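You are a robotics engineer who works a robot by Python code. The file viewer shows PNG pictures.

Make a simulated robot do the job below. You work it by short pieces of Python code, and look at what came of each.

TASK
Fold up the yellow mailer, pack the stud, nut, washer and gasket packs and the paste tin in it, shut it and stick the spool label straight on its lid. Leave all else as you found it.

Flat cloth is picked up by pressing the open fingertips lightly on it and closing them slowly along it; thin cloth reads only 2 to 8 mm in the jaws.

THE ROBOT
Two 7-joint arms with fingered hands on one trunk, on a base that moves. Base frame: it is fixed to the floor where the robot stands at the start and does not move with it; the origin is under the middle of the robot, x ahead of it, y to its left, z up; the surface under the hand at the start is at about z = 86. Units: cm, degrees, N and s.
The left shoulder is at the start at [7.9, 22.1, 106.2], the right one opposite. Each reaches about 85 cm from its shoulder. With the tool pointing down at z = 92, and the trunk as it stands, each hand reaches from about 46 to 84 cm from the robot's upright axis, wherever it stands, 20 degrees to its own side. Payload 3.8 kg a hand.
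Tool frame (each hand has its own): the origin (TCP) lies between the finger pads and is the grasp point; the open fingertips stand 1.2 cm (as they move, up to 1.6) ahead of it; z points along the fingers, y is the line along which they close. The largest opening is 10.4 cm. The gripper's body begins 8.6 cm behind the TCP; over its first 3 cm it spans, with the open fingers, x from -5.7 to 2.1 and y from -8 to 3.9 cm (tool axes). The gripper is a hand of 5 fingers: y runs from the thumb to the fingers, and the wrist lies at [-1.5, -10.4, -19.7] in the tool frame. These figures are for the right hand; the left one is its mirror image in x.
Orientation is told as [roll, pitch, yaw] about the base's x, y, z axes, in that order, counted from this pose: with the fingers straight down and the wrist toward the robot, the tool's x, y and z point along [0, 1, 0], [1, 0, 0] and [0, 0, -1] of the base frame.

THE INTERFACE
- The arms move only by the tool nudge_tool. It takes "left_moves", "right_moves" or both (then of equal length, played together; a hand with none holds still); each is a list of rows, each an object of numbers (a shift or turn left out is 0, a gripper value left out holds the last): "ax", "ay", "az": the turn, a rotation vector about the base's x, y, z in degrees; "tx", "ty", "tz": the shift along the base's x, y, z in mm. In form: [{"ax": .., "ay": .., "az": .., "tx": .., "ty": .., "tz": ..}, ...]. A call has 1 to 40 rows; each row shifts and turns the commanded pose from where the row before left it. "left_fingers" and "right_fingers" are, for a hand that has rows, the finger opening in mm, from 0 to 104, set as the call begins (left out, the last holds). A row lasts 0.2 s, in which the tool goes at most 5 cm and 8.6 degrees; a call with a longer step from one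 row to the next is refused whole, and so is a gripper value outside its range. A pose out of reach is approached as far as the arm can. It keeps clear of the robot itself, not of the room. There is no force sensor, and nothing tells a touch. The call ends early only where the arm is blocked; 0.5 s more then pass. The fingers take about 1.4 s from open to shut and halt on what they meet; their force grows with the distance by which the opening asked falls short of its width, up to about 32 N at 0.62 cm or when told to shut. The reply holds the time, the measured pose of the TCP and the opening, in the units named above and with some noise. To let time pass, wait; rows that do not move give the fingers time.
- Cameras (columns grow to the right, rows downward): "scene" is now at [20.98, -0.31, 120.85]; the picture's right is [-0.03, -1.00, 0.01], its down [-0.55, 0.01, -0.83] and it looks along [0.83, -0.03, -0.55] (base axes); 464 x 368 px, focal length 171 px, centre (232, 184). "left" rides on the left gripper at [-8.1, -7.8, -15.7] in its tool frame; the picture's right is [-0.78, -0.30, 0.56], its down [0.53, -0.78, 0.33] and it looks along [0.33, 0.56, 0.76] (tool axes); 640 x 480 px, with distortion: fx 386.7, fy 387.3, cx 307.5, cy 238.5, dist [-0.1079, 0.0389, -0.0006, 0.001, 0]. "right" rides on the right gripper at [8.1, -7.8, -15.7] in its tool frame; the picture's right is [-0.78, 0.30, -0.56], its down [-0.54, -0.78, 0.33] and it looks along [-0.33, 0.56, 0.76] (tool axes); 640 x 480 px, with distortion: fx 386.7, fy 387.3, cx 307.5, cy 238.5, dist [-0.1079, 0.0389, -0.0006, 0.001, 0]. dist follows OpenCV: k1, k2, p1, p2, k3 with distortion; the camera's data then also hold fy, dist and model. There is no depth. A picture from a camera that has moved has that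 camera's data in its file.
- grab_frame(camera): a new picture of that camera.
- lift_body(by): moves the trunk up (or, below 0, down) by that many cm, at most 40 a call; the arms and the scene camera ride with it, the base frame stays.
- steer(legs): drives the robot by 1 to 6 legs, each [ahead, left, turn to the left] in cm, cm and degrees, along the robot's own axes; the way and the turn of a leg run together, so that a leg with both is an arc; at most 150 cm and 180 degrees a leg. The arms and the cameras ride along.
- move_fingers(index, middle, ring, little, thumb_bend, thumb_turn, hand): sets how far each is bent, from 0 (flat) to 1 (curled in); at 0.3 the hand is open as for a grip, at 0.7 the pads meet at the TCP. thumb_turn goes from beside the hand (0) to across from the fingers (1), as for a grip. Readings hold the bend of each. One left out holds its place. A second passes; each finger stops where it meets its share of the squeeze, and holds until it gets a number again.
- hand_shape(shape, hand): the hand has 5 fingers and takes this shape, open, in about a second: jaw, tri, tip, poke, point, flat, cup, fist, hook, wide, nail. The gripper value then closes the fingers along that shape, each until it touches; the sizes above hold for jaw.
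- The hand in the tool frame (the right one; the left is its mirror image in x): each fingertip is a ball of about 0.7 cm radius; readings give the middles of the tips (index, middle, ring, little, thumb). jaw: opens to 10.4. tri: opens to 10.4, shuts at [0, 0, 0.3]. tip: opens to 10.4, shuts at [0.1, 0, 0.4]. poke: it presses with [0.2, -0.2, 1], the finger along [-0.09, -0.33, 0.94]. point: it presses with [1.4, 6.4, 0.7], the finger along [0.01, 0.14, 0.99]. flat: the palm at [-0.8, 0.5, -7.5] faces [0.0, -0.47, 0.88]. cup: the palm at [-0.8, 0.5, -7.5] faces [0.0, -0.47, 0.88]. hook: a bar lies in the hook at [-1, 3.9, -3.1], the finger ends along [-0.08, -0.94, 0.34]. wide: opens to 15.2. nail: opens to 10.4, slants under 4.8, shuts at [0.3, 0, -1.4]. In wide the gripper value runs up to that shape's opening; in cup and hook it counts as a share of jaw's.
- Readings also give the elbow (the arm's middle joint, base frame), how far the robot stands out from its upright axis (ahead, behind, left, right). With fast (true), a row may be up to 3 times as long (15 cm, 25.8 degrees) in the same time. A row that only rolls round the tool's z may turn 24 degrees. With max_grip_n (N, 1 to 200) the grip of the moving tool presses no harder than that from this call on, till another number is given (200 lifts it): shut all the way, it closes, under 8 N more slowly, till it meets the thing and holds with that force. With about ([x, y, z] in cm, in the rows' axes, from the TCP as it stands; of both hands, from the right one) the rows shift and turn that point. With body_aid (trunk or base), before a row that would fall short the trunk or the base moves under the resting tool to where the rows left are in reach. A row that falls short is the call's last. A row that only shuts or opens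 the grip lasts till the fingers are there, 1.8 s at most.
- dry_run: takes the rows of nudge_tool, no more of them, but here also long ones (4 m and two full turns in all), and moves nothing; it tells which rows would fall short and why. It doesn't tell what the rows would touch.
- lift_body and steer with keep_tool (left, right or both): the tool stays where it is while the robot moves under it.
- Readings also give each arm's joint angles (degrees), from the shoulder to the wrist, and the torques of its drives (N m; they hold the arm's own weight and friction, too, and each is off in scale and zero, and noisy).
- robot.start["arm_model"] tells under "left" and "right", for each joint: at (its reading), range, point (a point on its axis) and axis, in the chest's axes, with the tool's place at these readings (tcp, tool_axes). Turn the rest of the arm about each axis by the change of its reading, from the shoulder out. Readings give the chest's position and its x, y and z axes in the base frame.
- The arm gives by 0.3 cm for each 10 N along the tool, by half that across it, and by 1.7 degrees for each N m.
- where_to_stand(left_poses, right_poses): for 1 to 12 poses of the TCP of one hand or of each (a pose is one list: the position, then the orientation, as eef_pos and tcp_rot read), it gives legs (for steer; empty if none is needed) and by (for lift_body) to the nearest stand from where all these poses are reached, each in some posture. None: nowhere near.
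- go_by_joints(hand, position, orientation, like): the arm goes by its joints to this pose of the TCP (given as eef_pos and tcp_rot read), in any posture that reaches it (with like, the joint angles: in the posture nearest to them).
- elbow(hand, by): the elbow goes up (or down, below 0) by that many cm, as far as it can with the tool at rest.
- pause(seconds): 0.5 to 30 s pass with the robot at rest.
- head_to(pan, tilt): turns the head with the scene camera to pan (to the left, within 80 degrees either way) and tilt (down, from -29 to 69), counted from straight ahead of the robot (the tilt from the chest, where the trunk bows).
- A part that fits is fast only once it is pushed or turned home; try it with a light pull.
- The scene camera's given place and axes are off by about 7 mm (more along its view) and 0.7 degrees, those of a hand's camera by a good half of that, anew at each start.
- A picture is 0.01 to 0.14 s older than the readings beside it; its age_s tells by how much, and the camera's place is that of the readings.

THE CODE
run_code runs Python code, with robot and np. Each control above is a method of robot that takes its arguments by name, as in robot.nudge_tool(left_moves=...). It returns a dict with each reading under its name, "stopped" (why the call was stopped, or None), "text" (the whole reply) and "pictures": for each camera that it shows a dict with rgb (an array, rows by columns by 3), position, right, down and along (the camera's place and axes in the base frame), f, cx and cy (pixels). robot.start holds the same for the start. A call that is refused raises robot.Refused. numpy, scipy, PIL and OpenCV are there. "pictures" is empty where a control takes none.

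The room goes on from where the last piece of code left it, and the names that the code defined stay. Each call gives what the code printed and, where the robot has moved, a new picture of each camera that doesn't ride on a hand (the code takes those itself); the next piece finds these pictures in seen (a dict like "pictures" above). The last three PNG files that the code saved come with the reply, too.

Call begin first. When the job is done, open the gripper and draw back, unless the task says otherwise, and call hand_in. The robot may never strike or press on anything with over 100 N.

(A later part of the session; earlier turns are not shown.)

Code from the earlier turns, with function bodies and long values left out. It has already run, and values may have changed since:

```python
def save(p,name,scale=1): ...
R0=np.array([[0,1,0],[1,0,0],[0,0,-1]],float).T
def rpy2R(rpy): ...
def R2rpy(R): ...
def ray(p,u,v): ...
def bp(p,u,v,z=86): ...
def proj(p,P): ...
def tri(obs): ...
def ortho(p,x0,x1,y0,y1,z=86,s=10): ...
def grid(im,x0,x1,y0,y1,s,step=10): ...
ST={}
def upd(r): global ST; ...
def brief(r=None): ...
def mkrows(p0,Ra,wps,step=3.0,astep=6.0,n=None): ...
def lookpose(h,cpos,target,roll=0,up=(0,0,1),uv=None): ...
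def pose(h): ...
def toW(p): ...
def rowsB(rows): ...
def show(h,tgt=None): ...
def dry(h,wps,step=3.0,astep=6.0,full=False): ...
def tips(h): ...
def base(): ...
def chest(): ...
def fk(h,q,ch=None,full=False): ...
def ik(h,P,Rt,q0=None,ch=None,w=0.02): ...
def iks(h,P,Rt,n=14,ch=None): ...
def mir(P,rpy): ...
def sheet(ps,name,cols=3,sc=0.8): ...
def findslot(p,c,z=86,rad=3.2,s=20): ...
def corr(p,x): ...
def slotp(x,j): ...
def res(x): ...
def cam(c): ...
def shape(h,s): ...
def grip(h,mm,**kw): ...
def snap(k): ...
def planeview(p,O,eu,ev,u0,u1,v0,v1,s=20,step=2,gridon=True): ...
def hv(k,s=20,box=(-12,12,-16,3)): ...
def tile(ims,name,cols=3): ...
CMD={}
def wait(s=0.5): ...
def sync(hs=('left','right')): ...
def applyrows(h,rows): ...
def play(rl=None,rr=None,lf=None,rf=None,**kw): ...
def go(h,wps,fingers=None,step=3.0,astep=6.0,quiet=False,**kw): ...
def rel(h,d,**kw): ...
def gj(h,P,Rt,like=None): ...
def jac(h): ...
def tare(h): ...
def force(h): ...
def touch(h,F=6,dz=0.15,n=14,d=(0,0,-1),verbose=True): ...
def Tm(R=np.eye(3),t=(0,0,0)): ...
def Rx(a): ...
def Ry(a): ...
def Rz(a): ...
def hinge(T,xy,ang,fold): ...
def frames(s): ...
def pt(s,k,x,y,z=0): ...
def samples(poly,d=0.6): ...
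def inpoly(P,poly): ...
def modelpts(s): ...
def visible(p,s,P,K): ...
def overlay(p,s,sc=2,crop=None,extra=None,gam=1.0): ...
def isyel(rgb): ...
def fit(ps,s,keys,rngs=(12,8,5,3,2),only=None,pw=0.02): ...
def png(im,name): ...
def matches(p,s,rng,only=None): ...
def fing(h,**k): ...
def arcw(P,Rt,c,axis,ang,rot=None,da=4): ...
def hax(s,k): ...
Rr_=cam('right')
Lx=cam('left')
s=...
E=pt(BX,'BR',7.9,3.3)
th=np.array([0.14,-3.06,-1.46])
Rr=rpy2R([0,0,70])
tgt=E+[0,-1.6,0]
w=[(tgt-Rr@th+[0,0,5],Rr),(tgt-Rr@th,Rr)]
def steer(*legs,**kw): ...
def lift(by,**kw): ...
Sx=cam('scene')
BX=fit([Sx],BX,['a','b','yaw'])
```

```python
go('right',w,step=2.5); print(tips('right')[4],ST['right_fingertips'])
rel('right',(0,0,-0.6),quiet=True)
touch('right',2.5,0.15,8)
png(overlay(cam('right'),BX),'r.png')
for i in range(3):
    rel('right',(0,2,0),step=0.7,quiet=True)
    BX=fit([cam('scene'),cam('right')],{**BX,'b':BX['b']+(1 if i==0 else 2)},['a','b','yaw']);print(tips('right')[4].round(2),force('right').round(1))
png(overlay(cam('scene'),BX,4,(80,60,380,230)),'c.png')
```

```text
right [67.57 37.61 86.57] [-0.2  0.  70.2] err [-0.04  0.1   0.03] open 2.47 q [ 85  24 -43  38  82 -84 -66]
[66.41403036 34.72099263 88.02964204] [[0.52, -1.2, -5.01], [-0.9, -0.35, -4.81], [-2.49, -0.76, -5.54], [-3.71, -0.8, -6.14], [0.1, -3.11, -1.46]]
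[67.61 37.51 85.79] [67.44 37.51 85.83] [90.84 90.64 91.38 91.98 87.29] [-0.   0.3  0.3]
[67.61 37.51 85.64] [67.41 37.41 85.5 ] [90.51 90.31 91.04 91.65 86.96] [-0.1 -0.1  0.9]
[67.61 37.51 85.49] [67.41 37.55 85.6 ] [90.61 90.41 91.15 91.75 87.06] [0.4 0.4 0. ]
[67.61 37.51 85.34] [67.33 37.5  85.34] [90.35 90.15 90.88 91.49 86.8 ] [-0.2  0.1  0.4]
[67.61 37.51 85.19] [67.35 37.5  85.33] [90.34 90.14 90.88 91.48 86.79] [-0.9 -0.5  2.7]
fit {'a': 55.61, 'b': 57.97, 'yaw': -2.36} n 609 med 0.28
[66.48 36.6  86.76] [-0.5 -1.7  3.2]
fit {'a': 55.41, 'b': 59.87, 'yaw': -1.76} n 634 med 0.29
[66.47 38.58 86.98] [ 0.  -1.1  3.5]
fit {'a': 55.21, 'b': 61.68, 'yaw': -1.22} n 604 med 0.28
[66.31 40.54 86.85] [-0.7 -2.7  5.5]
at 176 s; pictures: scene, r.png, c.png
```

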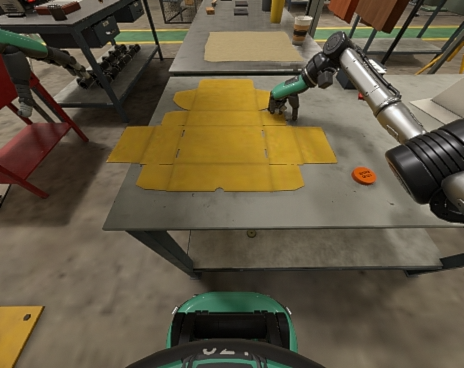

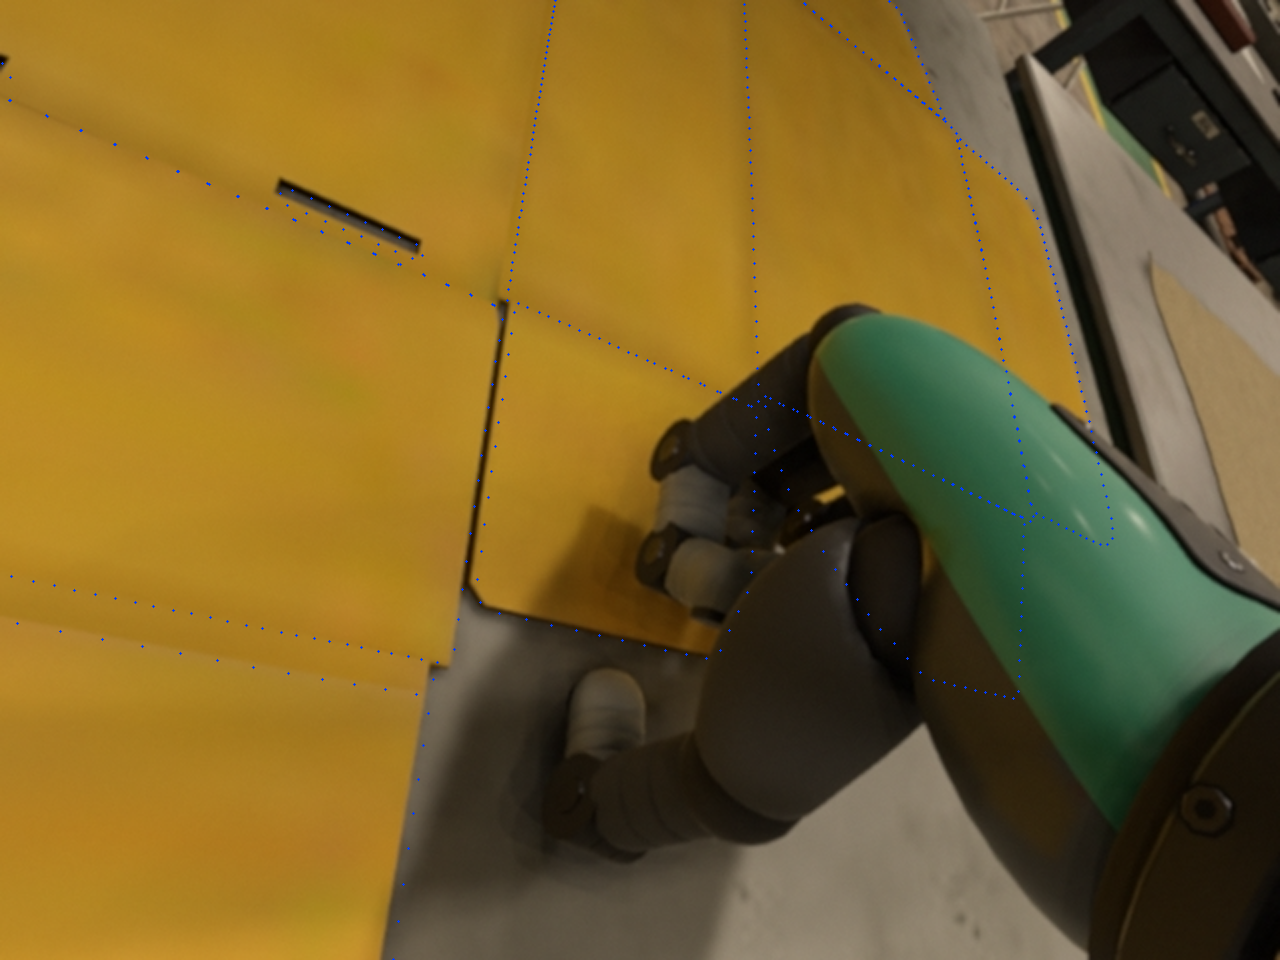

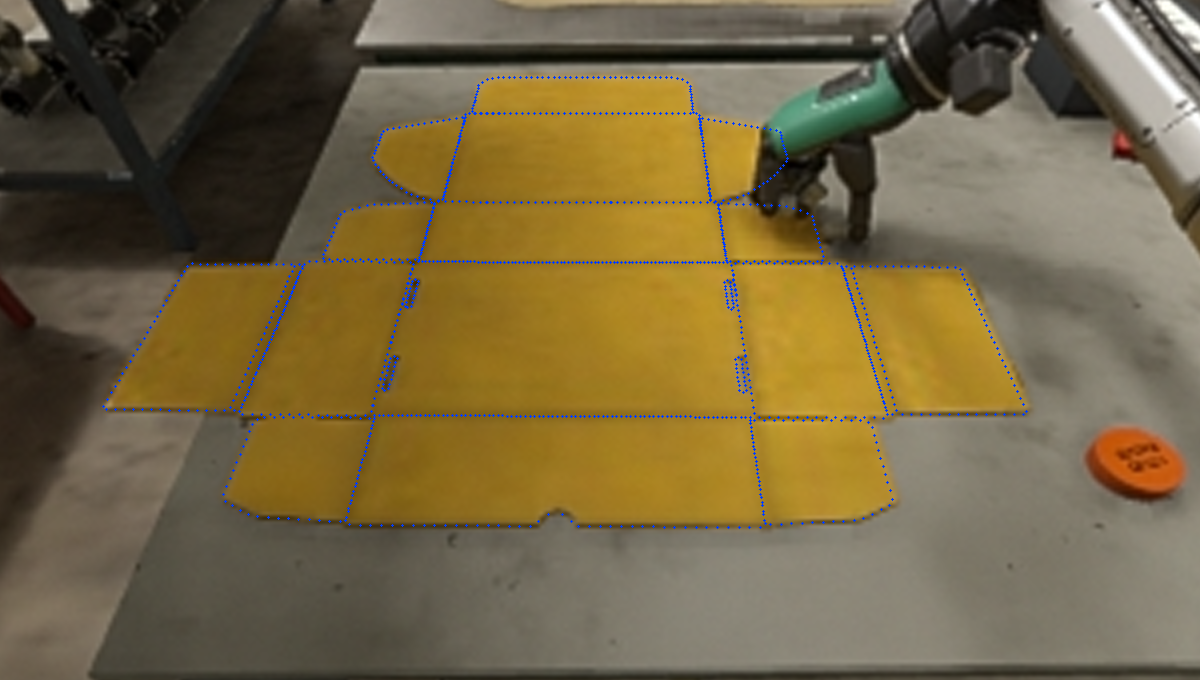

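```python
rel('right',(0,2.5,0),step=0.7,quiet=True)
rel('right',(0,-0.7,0),quiet=True); rel('right',(0,-1,7),quiet=True)
BX=fit([cam('scene'),cam('right')],{**BX,'b':BX['b']+2.5},['a','b','yaw'])
for h in('left','right'):
    shape(h,'nail'); grip(h,45); fing(h,thumb_bend=0.95); print(ST[h+'_fingertips'])
def both(wl,wr,step=3.0,astep=6.0,quiet=False,**kw):
    if isinstance(wl,tuple): wl=[wl]
    if isinstance(wr,tuple): wr=[wr]
    rl=[];rr=[];cl=CMD['left'];cr=CMD['right']
    for a,b in zip(wl,wr):
        a=(np.array(a[0],float),cl[1] if a[1] is None else a[1]);b=(np.array(b[0],float),cr[1] if b[1] is None else b[1])
        n=max(len(mkrows(*cl,[a],step,astep)),len(mkrows(*cr,[b],step,astep)))
        rl+=mkrows(*cl,[a],n=n);rr+=mkrows(*cr,[b],n=n);cl,cr=a,b
    ok=play(rl,rr,**kw)
    if not quiet: show('left',cl[0]);show('right',cr[0])
    return ok
def ft(h,i): return np.array(ST[h+'_fingertips'][i])
W={}
for h,k,sg in(('left','BL',1),('right','BR',-1)):
    E=pt(BX,k,5.0,-8.2*sg);Rr=rpy2R([0,0,0]);tgt=E+[1.5,0,0];tgt[2]=88.0
    W[h]=[(tgt-Rr@ft(h,0)+[0,0,6],Rr),(tgt-Rr@ft(h,0),Rr)];print(E,dry(h,W[h]+[(tgt-Rr@ft(h,0)+[-20,0,-1],Rr)]))
```

```text
fit {'a': 54.93, 'b': 64.2, 'yaw': -0.16} n 687 med 0.32
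[[-0.18, 3.18, -1.25], [0.88, -0.08, -4.79], [2.46, -0.77, -5.48], [3.6, -0.8, -6.06], [-0.21, 1.86, -1.87]]
[[0.14, 3.17, -1.27], [-0.9, -0.16, -4.87], [-2.49, -0.76, -5.54], [-3.63, -0.74, -6.17], [0.33, 2.01, -1.93]]
[71.53284907 81.5534506  86.19030165] every row is in reach
[71.43521693 46.75358755 86.19030165] every row is in reach
at 187 s; pictures: scene
```

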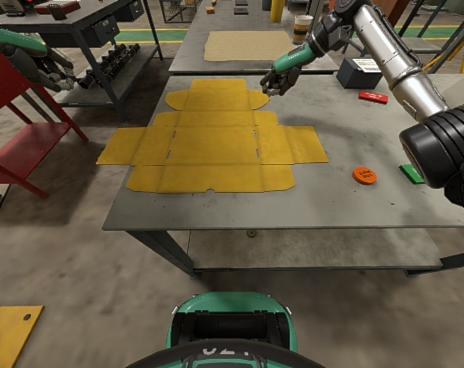

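```python
for h in('left','right'):
    fing(h,thumb_bend=0.3); fing(h,thumb_turn=0.3); print(ST[h+'_fingertips'])
for h,k,sg in(('left','BL',1),('right','BR',-1)):
    E=pt(BX,k,5.0,-8.2*sg);Rr=rpy2R([0,0,0]);tgt=E+[1.5,0,0];tgt[2]=88.0
    W[h]=[(tgt-Rr@ft(h,0)+[0,0,6],Rr),(tgt-Rr@ft(h,0),Rr)]
both(W['left'],W['right'],step=2.5)
for h in('left','right'):
    rel(h,(0,0,-0.6),quiet=True); touch(h,2.5,0.15,8)
tile([overlay(cam(h),BX,1.2) for h in('left','right')],'r.png',2)
```

```text
[[-0.16, 3.02, -1.41], [0.92, -0.43, -4.71], [2.46, -0.77, -5.48], [3.6, -0.8, -6.06], [-3.65, -6.12, -0.34]]
[[0.15, 3.0, -1.35], [-0.86, -0.44, -4.68], [-2.49, -0.76, -5.54], [-3.63, -0.74, -6.17], [3.78, -6.14, -0.43]]
left [69.98 82.02 86.69] [ 0.1  0.5 -0.1] err [-0.03  0.3   0.1 ] open 10.73 q [ 76  34 -50  73  44 -72  28]
right [69.8  46.5  86.68] [-0.5  0.4  0.3] err [-0.14 -0.11  0.03] open 10.7 q [ 80  24 -57  70  40 -74  36]
[70.01 81.71 85.84] [69.87 81.85 85.88] [87.26 90.59 91.37 91.95 90.05] [-0.8  0.5  0.7]
[70.01 81.71 85.69] [69.92 81.81 85.62] [87.   90.33 91.11 91.69 89.79] [-0.4  0.4  0.4]
[70.01 81.71 85.54] [70.06 81.82 85.49] [86.87 90.2  90.98 91.56 89.66] [ 0.1  0.4 -0.1]
[70.01 81.71 85.39] [69.94 81.76 85.35] [86.74 90.06 90.83 91.41 89.5 ] [ 1.  -0.1  0.3]
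[70.01 81.71 85.24] [70.08 81.67 85.32] [86.83 90.03 90.8  91.38 89.47] [-0.5  0.4  2.5]
[70.01 81.71 85.09] [70.09 81.67 85.28] [86.81 89.99 90.76 91.34 89.41] [0.1 0.7 3.8]
[69.94 46.6  85.9 ] [69.76 46.48 85.96] [87.3  90.65 91.52 92.16 90.17] [-0.6 -0.3  0.5]
[69.94 46.6  85.75] [69.79 46.64 85.78] [87.12 90.47 91.34 91.98 89.99] [-0.1 -0.2  0.1]
[69.94 46.6  85.6 ] [69.74 46.6  85.64] [86.98 90.33 91.2  91.84 89.85] [-0.2  0.2  0.3]
[69.94 46.6  85.45] [69.79 46.61 85.53] [86.87 90.22 91.09 91.73 89.74] [-0.7  0.3  0.7]
[69.94 46.6  85.3 ] [69.74 46.67 85.46] [86.8  90.15 91.02 91.66 89.67] [-0.6  0.3  1.1]
[69.94 46.6  85.15] [69.84 46.54 85.33] [86.92 90.02 90.88 91.52 89.55] [-0.9 -0.2  3.1]
at 202 s; pictures: scene, r.png
```

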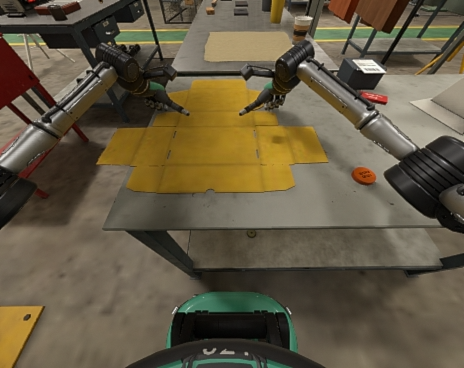

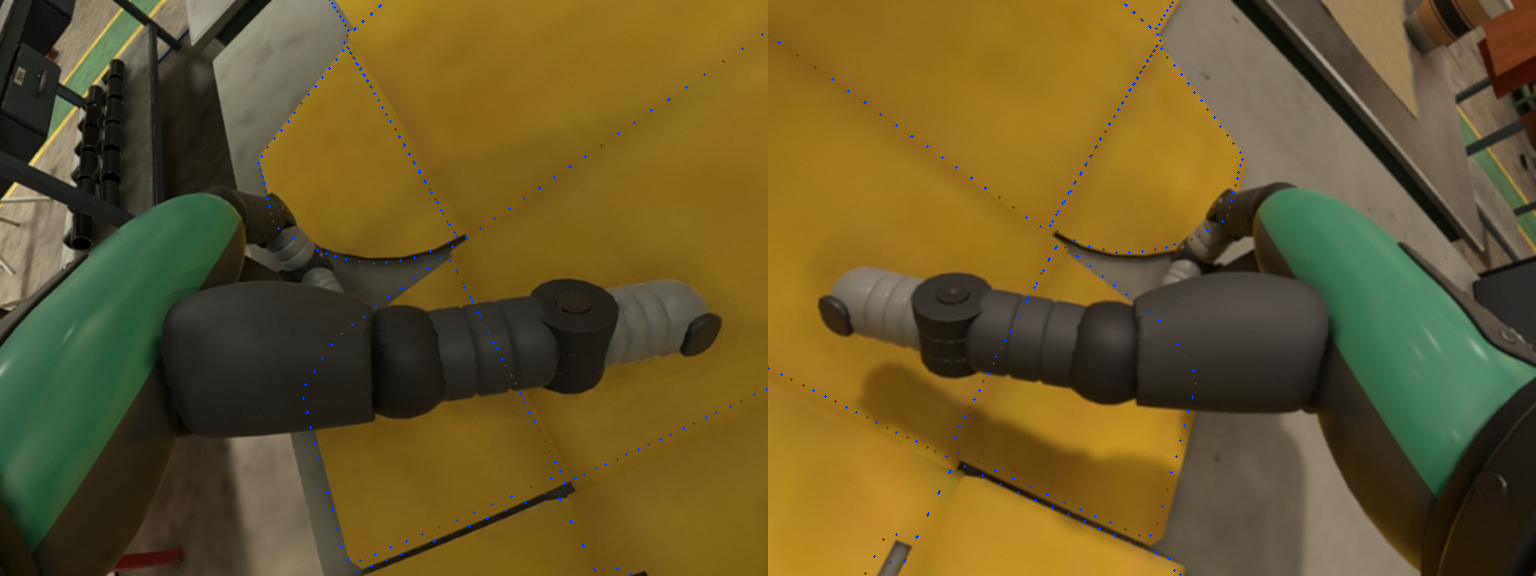

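```python
def relb(dl,dr,**kw): return both((CMD['left'][0]+np.array(dl,float),None),(CMD['right'][0]+np.array(dr,float),None),**kw)
for d,e in((3,2),(4,4),(5,5)):
    relb((-d,0,0),(-d,0,0),step=0.7,quiet=True)
    BX=fit([cam('scene'),cam('left'),cam('right')],{**BX,'a':BX['a']-e},['a','b','yaw']);print(force('left').round(1),force('right').round(1))
Sx=cam('scene')
png(overlay(Sx,BX,4,(60,60,380,260)),'c.png')
b=(15,60,15,100)
png(grid(ortho(Sx,*b,z=86.05,s=14),*b,14,5),'o1.png')
```

```text
fit {'a': 53.08, 'b': 63.92, 'yaw': -0.19} n 665 med 0.47
[ 2.3 -0.5  2.6] [2.4 0.5 3.8]
fit {'a': 49.09, 'b': 64.06, 'yaw': -0.31} n 635 med 0.4
[ 3.2 -1.9  3.9] [0.9 0.9 4.6]
fit {'a': 44.1, 'b': 64.01, 'yaw': -0.36} n 663 med 0.29
[ 1.6 -2.7  7.9] [-0.3  1.1  9.2]
at 207 s; pictures: scene, c.png, o1.png
```

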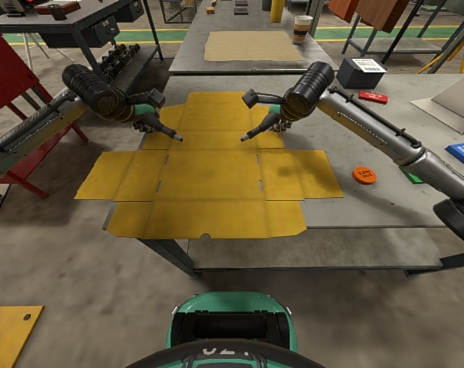

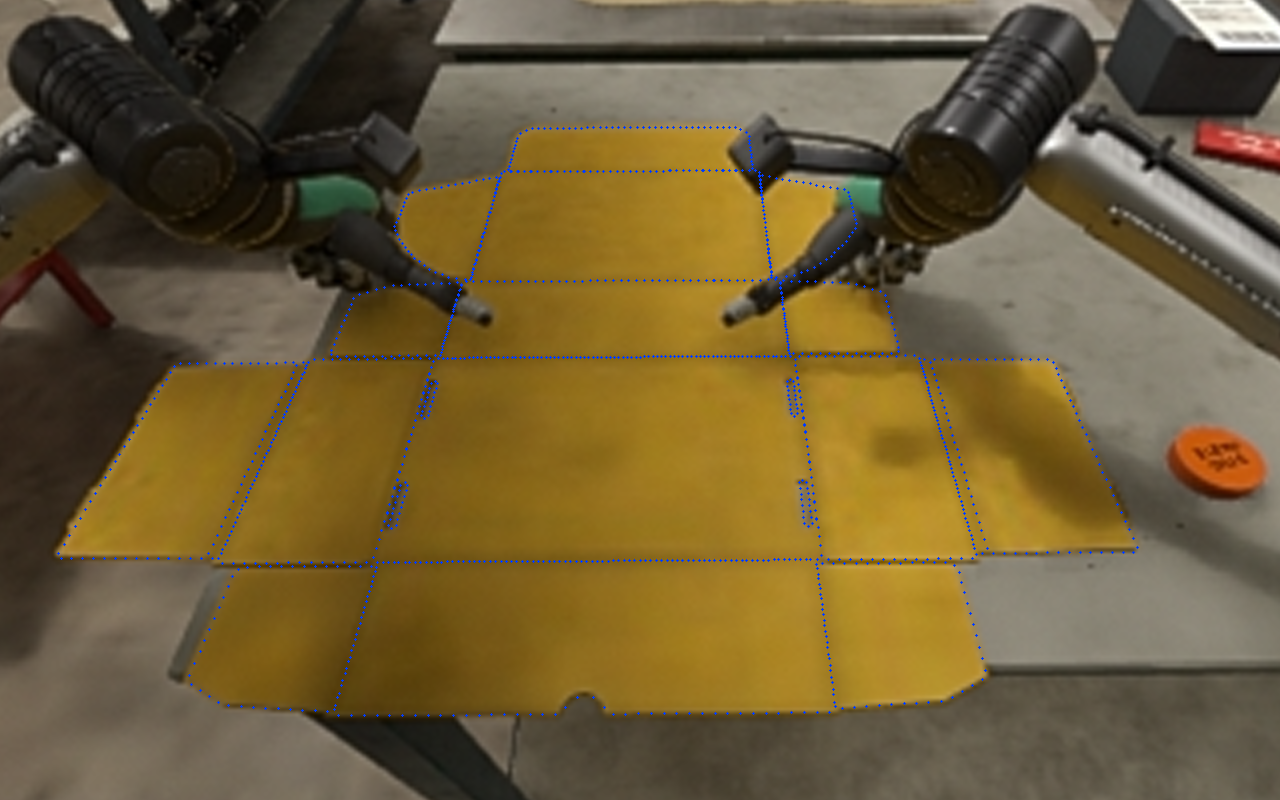

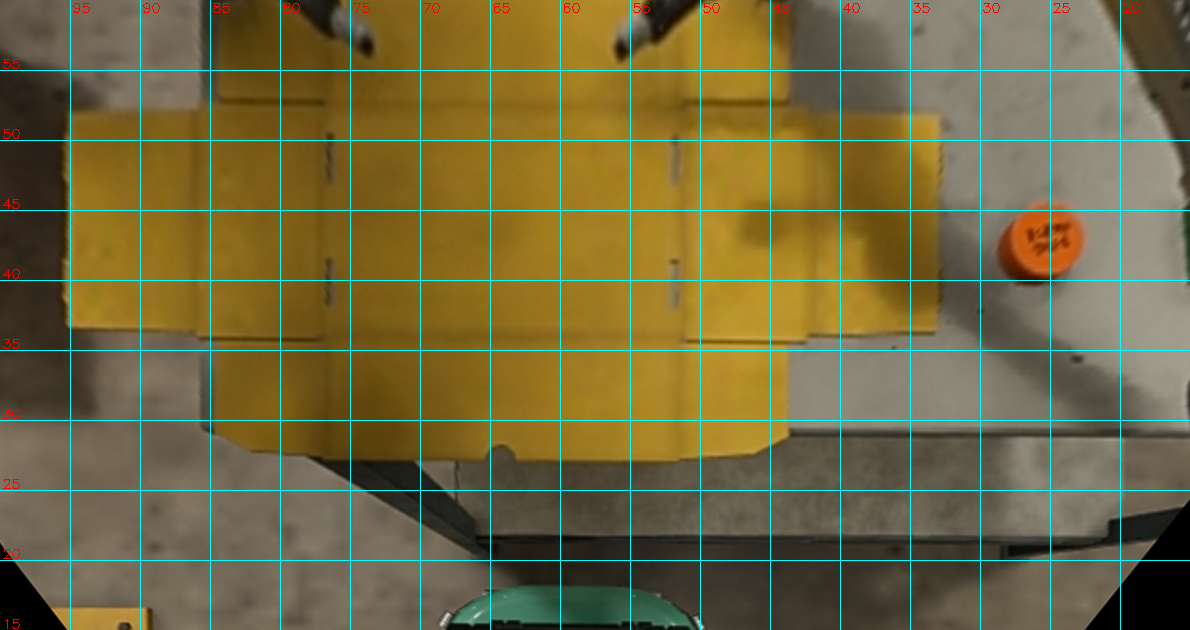

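```python
relb((-3.6,0,0),(-3.6,0,0),step=0.7,quiet=True)
relb((0.6,0,0),(0.6,0,0),quiet=True)
relb((0,0,12),(0,0,12))
for h in('left','right'): shape(h,'jaw')
both(((62,84,104),None),((62,42,104),None))
steer([-20,4,0]); lift(4)
upd(robot.head_to(pan=0,tilt=30))
Sx=cam('scene');BX=fit([Sx,cam('left'),cam('right')],{**BX,'a':BX['a']-3.6},['a','b','yaw'])
png(overlay(Sx,BX,4,(80,100,380,280)),'c.png');show('left');show('right')
```

```text
left [54.73 81.85 97.27] [-0.   0.1 -0. ] err [-0.28  0.14  0.18] open 10.69 q [ 72  53 -40 114  55 -94  43]
right [54.91 46.65 97.16] [-0.3  0.1  0.2] err [-0.02  0.04  0.01] open 10.67 q [ 80  39 -50 110  48 -99  51]
left [ 61.87  83.97 103.89] [-0.   0.4 -0. ] err [-0.13 -0.03 -0.11] open 10.18 q [ 87  43 -43  91  54 -96  31]
right [ 61.94  41.93 103.57] [-0.3  0.3  0.3] err [-0.06 -0.07 -0.43] open 9.69 q [ 89  35 -47  90  51 -97  36]
base (array([-20.1,  64.1]), -0.3000000000000007)
chest [-18.7  64.3 114. ] [-21.3, 24.4]
fit {'a': 40.44, 'b': 64.13, 'yaw': -0.4} n 995 med 0.25
left [ 42.66  88.47 107.77] [-0.2  0.   0.1]  open 10.18 q [  76   33  -29   87   42 -100   23]
right [ 42.64  46.34 107.44] [-0.2  0.2  0.2]  open 9.69 q [  78   25  -33   86   37 -102   28]
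at 222 s; pictures: scene, c.png
```

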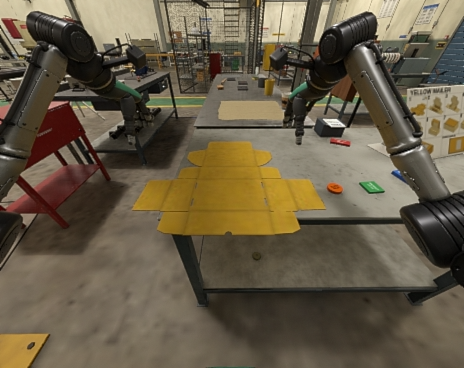

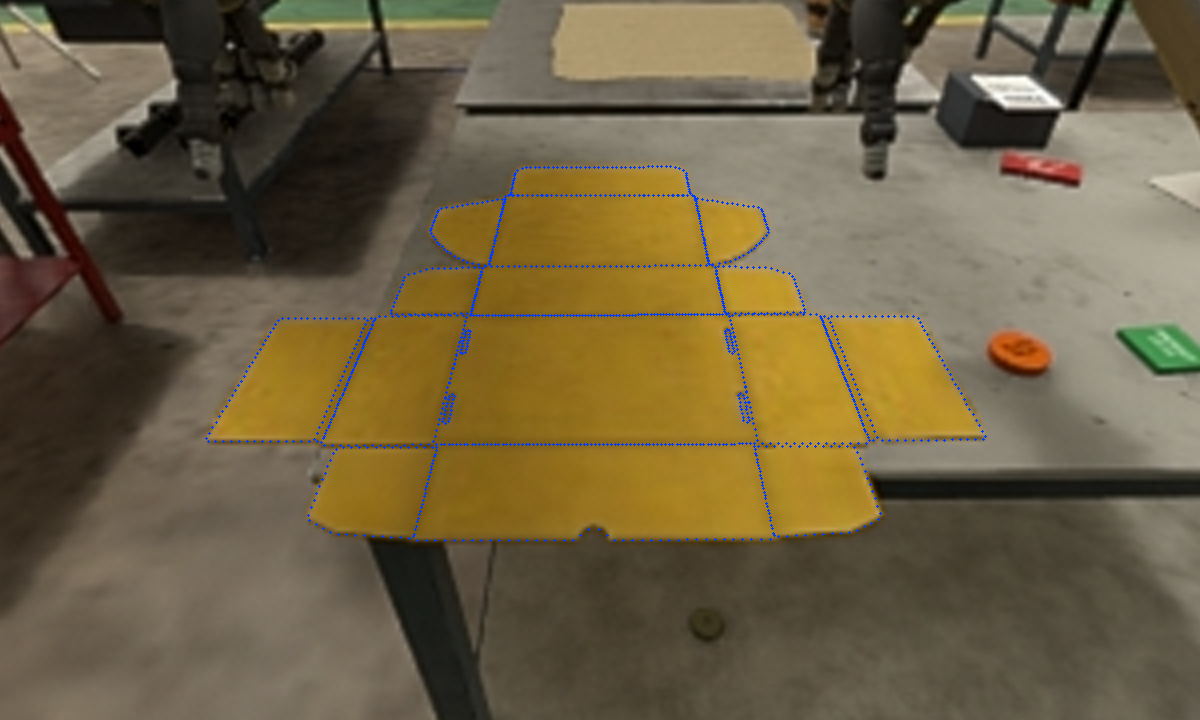

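```python
def bw(s,x,y,z=0): return pt(s,'floor',x,y,z)
def Rb(s,r,p,y): return Rz(s['yaw']+y)@Ry(p)@Rx(r)@R0
def wallpose(s,k,ang,r,y,off=0): return pt({**s,k:ang},k,r,y,off)
Pl=bw(BX,4.5,9.0,0);Pl[2]=88.4
wl=[(Pl+[0,0,8],Rb(BX,0,0,-60)),(Pl,None)]
print(dry('left',wl))
def Fpath(a0,a1,y=5.0,r=6.3):
    return [(wallpose(BX,'F',a,r,y),Rb(BX,0,-60+a*95/140,0)) for a in np.linspace(a0,a1,int(abs(a1-a0)/6)+2)]
P0,R0_=Fpath(0,1)[0]
wr=[((24,50,102),Rb(BX,0,-35,0)),(P0+[-7,0,0.5],R0_),(P0,R0_)]
print(dry('right',wr+Fpath(0,140)[::3],step=4.5,astep=8))
go('left',wl,fingers=30); touch('left',6,0.2)
go('right',wr,fingers=50)
Rr_=cam('right');png(overlay(Rr_,BX,1.5),'r.png')
```

```text
every row is in reach
right hand would fall short: row 5, 6, 7, 8, 9, 10, 25, 26, 27, 28, 29 (row 5: joint 4 at its end (1 is at the shoulder); short by 4.4 cm and 7.0 degrees; another posture of the arm reaches the last pose; with body_aid the robot looks for a place from which the rows are in reach)
left [45.1  72.95 88.46] [ -0.    0.1 -60.4] err [ 0.1  -0.14  0.06] open 2.82 q [ 67  17 -34  63  62 -78 -37]
[45.  73.1 88.2] [44.92 73.02 88.35] [88.02 87.95 88.28 89.57 88.02] [ 0.6 -0.3 -1. ]
[45.  73.1 88. ] [45.06 72.95 88.13] [87.8  87.73 88.06 89.35 87.8 ] [ 0.5 -1.3 -1.3]
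[45.  73.1 87.8] [45.1  73.1  87.91] [87.58 87.51 87.84 89.13 87.58] [ 0.6 -0.5 -1.7]
[45.  73.1 87.6] [45.24 73.09 87.61] [87.28 87.21 87.54 88.83 87.28] [ 0.5 -0.4 -0.9]
[45.  73.1 87.4] [45.   73.01 87.47] [87.14 87.07 87.4  88.7  87.14] [ 2.  -1.4  0.6]
[45.  73.1 87.2] [44.97 73.04 87.46] [87.13 87.07 87.4  88.7  87.13] [ 3.6 -2.3  1.6]
[45.  73.1 87. ] [45.   72.83 87.59] [87.21 87.2  87.54 88.83 87.3 ] [ 1.7 -2.2  5. ]
[45.  73.1 86.8] [44.99 72.81 87.61] [87.23 87.22 87.56 88.86 87.31] [ 1.8 -1.   9.6]
right [ 27.81  49.2  103.17] [ -0.4 -27.8   0.1] err [  2.   -10.04  16.98] open 4.98 q [ 43  44 -30 144  15 -94  50]
at 236 s; pictures: scene, r.png
```

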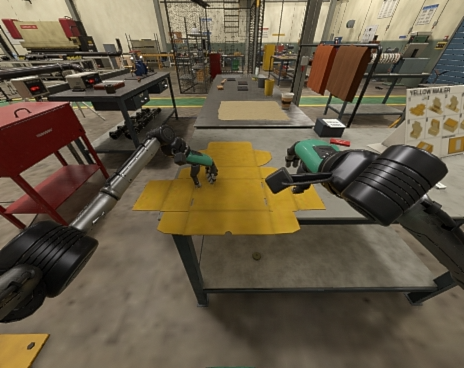

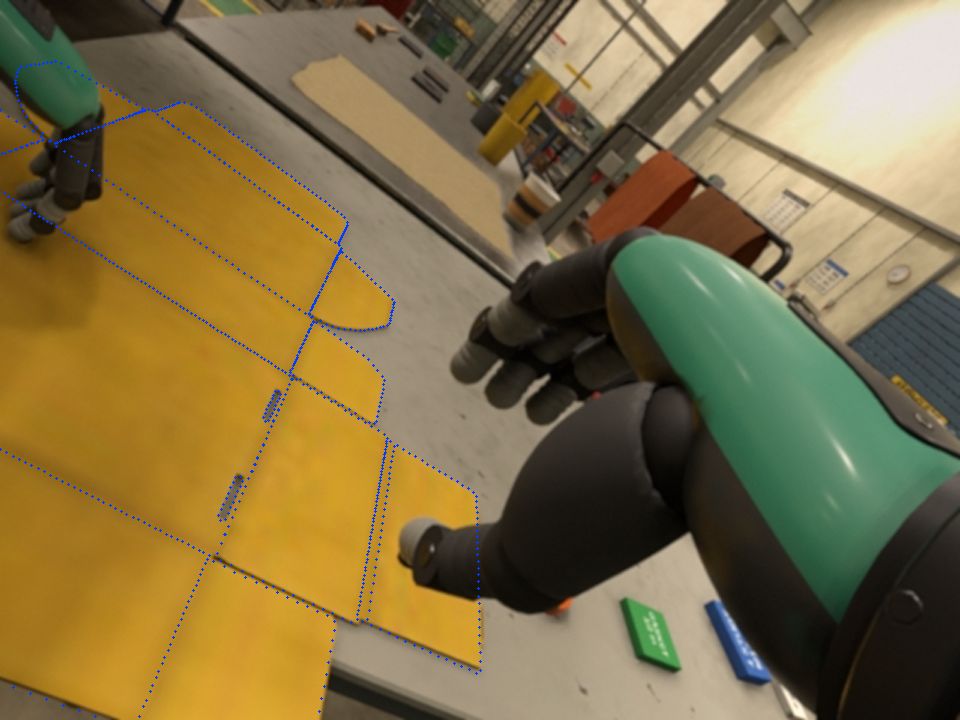

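```python
print([l for l in ST['text'].split('\n') if ':' not in l or 'short' in l], [k for k in ST if k not in robot.start])
def play(rl=None,rr=None,lf=None,rf=None,check=True,**kw):
    n=max(len(rl or []),len(rr or []))
    if rl is not None: rl=rl+[{}]*(n-len(rl))
    if rr is not None: rr=rr+[{}]*(n-len(rr))
    for i in range(0,n,40):
        a={}
        if rl is not None: a['left_moves']=rowsB(rl[i:i+40])
        if rr is not None: a['right_moves']=rowsB(rr[i:i+40])
        if check and n>2:
            t=robot.dry_run(**a)['text'].split('\n')[0]
            if not t.startswith('every'): raise RuntimeError('dry: '+t)
        if rl is not None and lf is not None and i==0: a['left_fingers']=lf
        if rr is not None and rf is not None and i==0: a['right_fingers']=rf
        r=upd(robot.nudge_tool(**a,**kw))
        if rl is not None: applyrows('left',rl[i:i+40])
        if rr is not None: applyrows('right',rr[i:i+40])
        hs=[h for h,x in(('left',rl),('right',rr)) if x is not None]
        if r['stopped'] or 'short' in r['text']:
            msg=str(r['stopped'])+str([l for l in r['text'].split('\n') if 'short' in l]); sync(hs); raise RuntimeError('STOPPED '+msg)
    return True
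sync('right')
def track(h,wps,q0=None,ch=None,every=1):
    q=np.array(ST[h+'_joint angles'] if q0 is None else q0)
    for i,(P,Rt) in enumerate(wps):
        q,e=ik(h,np.array(P,float),Rt,q,ch)
        if i%every==0 or i==len(wps)-1: print(np.round(P,1),R2rpy(Rt).round(),q.round().astype(int),'e %.2f'%e,'elb',fk(h,q,ch,True)[2][3].round())
track('right',[(P0+[-7,0,0.5],R0_)]+Fpath(0,140)[::3])
```

```text
['right hand out of reach, approached as far as the arm can: row 6 (row 6: joint 4 at its end (1 is at the shoulder); short by 1.2 cm and 2.0 degrees)'] ['right hand out of reach, approached as far as the arm can', "right joints allow a turn about the tool's z of"]
[18.8 59.2 86.7] [  0. -60.  -0.] [ -1  32 -59 128 -88 -64  88] e 0.00 elb [-18.  28.  87.]
[25.8 59.2 86.2] [  0. -60.  -0.] [  4  27 -51 121 -81 -56  87] e 0.00 elb [-15.  31.  86.]
[26.1 59.2 88.1] [ -0. -48.  -0.] [  5  23 -47 129 -58 -58  64] e 0.00 elb [-15.  33.  85.]
[26.9 59.2 89.8] [  0. -36.  -0.] [ 10  17 -43 133 -38 -69  46] e 0.00 elb [-12.  35.  85.]
[28.3 59.2 91.2] [  0. -24.  -0.] [ 21  12 -39 131 -22 -85  37] e 0.00 elb [-7. 38. 86.]
[29.9 59.2 92.1] [  0. -12.  -0.] [ 38  16 -40 124  -2 -98  42] e 0.01 elb [ 1. 36. 89.]
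[31.8 59.2 92.5] [ 0. -1. -0.] [  57   23  -48  112   24 -102   53] e 0.00 elb [ 7. 33. 96.]
[33.7 59.2 92.3] [ 0. 11. -0.] [ 90  31 -79  98  60 -86  65] e 0.00 elb [ 11.  29. 110.]
[35.5 59.2 91.5] [-0. 23. -0.] [101  25 -92  81  80 -82  57] e 0.00 elb [ 13.  32. 114.]
[36.9 59.2 90.2] [ 0. 35. -0.] [ 99  15 -92  59  90 -87  44] e 0.00 elb [ 14.  37. 113.]
at 237 s; pictures: scene
```

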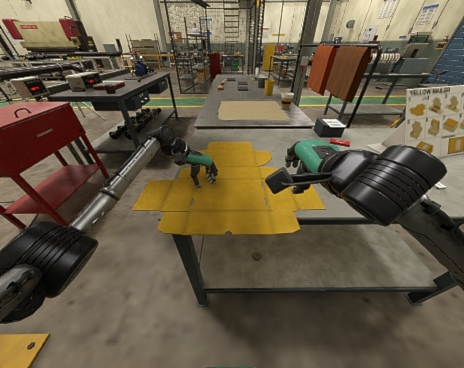

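```python
wr=[((27,47,96),Rb(BX,0,-35,0)),((20.5,50,91),Rb(BX,0,-45,0)),(P0+[-6,0,0.5],R0_),(P0,R0_)]
print(dry('right',wr))
go('right',wr[:3]); print(tips('right').round(1))
go('right',wr[3],step=1.5); print(tips('right').round(1))
Rr_=cam('right');png(overlay(Rr_,BX,1.5),'r.png')
print(dry('right',Fpath(0,140)[::2],step=4.5,astep=8))
```

```text
right hand would fall short: row 1, 2, 3, 4, 5, 6 (row 1: joint 4 at its end (1 is at the shoulder); short by 1.7 cm and 2.0 degrees; another posture of the arm reaches the last pose; with body_aid the robot looks for a place from which the rows are in reach)
Traceback (most recent call last):
  File "code38", line 4, in <module>
    go('right',wr[:3]); print(tips('right').round(1))
    ~~^^^^^^^^^^^^^^^^
  File "code18", line 34, in go
    ok=play(rl=rows,lf=fingers,**kw) if h=='left' else play(rr=rows,rf=fingers,**kw)
                                                       ~~~~^^^^^^^^^^^^^^^^^^^^^^^^^
  File "code37", line 13, in play
    if not t.startswith('every'): raise RuntimeError('dry: '+t)
                                  ^^^^^^^^^^^^^^^^^^^^^^^^^^^^^
RuntimeError: dry: right hand would fall short: row 1, 2, 3, 4, 5, 6 (row 1: joint 4 at its end (1 is at the shoulder); short by 1.7 cm and 2.0 degrees; another posture of the arm reaches the last pose; with body_aid the robot looks for a place from which the rows are in reach)
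at 237 s; pictures: scene
```

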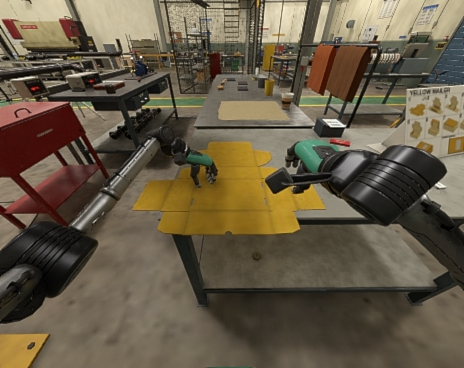

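```python
rel('left',(0,0,1.5),quiet=True)
lift(7,keep_tool='both')
show('left');show('right')
go('left',(Pl+[0,0,-0.6],Rb(BX,0,0,-60)));touch('left',6,0.2,verbose=False);print(CMD['left'][0],force('left'))
print(dry('right',wr))
go('right',wr[:3]); print(tips('right').round(1))
go('right',wr[3],step=1.5); print(tips('right').round(1))
Rr_=cam('right');png(overlay(Rr_,BX,1.5),'r.png')
print(dry('right',Fpath(0,140)[::2],step=4.5,astep=8))
```

```text
chest [-20.8  64.3 120.9] [-28.3, 17.4]
left [44.9  72.94 88.41] [  0.3   0.2 -60.4]  open 2.77 q [ 63  12 -36  48  62 -69 -47]
right [ 27.89  49.2  102.98] [ -0.3 -27.6   0.2]  open 4.98 q [ 31  47 -36 139   6 -81  56]
left [45.1  73.24 87.7 ] [ -0.2  -0.2 -60.4] err [ 0.1   0.14 -0.1 ] open 2.77 q [ 62  12 -36  46  63 -69 -48]
[45.00176943 73.09942493 87.        ] [ 1.31189488 -0.04918164  6.74888554]
every row is in reach
right [19.93 59.2  86.75] [  0.5 -60.2  -1.2] err [ 0.12 -0.04  0.06] open 4.98 q [  2  30 -62 112 -90 -66 101]
[[21.9 59.8 89.3]
 [21.9 58.1 89.3]
 [21.6 56.4 89.6]
 [20.6 54.9 90.3]
 [18.5 59.3 83.7]]
right [25.73 59.33 86.3 ] [  0.4 -60.1  -1.2] err [-0.08  0.09  0.11] open 4.98 q [  8  27 -58 105 -86 -60 102]
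[[27.7 59.9 88.8]
 [27.7 58.2 88.8]
 [27.4 56.5 89.2]
 [26.4 55.  89.9]
 [24.3 59.4 83.3]]
every row is in reach
at 248 s; pictures: scene, r.png
```

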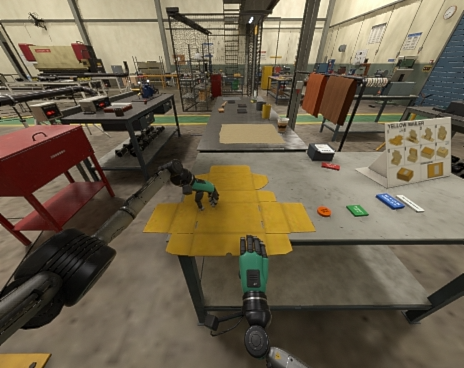

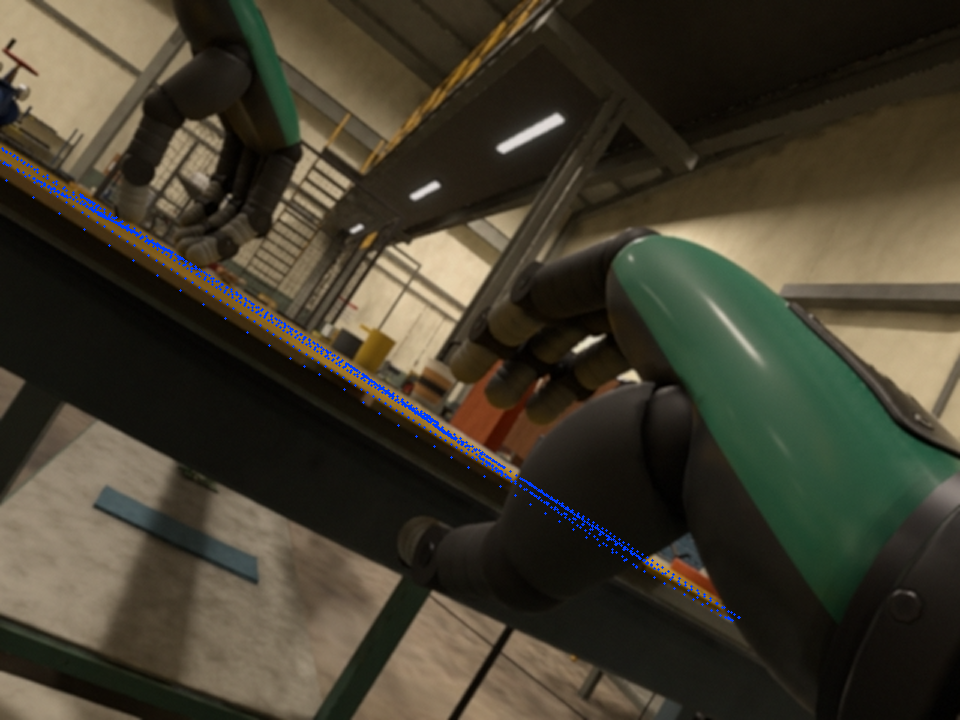

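```python
upd(robot.head_to(pan=0,tilt=45))
def cams(hs=('scene','left','right')): return [cam(c) for c in hs]
def views(ps,s,name='v.png',crop=None):
    ims=[]
    for p in ps:
        if p['name']=='scene':
            c=proj(p,np.array([s['a']+3,s['b'],92.])); u=int(np.clip(c[0]-96,0,464-192));v=int(np.clip(c[1]-72,0,368-144))
            ims.append(overlay(p,s if crop!='raw' else None,4,(u,v,u+192,v+144)))
        else: ims.append(overlay(p,s if crop!='raw' else None,1.2))
    tile(ims,name,2)
grip('right',20)
go('right',Fpath(0,60)[1:])
ps=cams();s=fit(ps,{**BX,'F':52},['a','b','yaw','F']);views(ps,s,'a.png')
grip('right',90);wait(1)
ps=cams()
for F0 in(15,30,45): s=fit(ps,{**s,'F':F0},['F'])
views(ps,s,'b.png')
```

```text
right [28.61 59.29 91.62] [ -0.3 -19.4  -0.5] err [-0.34  0.07 -0.03] open 2.02 q [ 21  18 -42 120 -16 -79  46]
fit {'a': 40.8, 'b': 63.76, 'yaw': 2.84, 'F': 46.24} n 787 med 0.51
fit {'F': 14.39} n 716 med 0.5
fit {'F': 30.75} n 634 med 0.5
fit {'F': 50.85} n 661 med 0.5
at 256 s; pictures: scene, a.png, b.png
```

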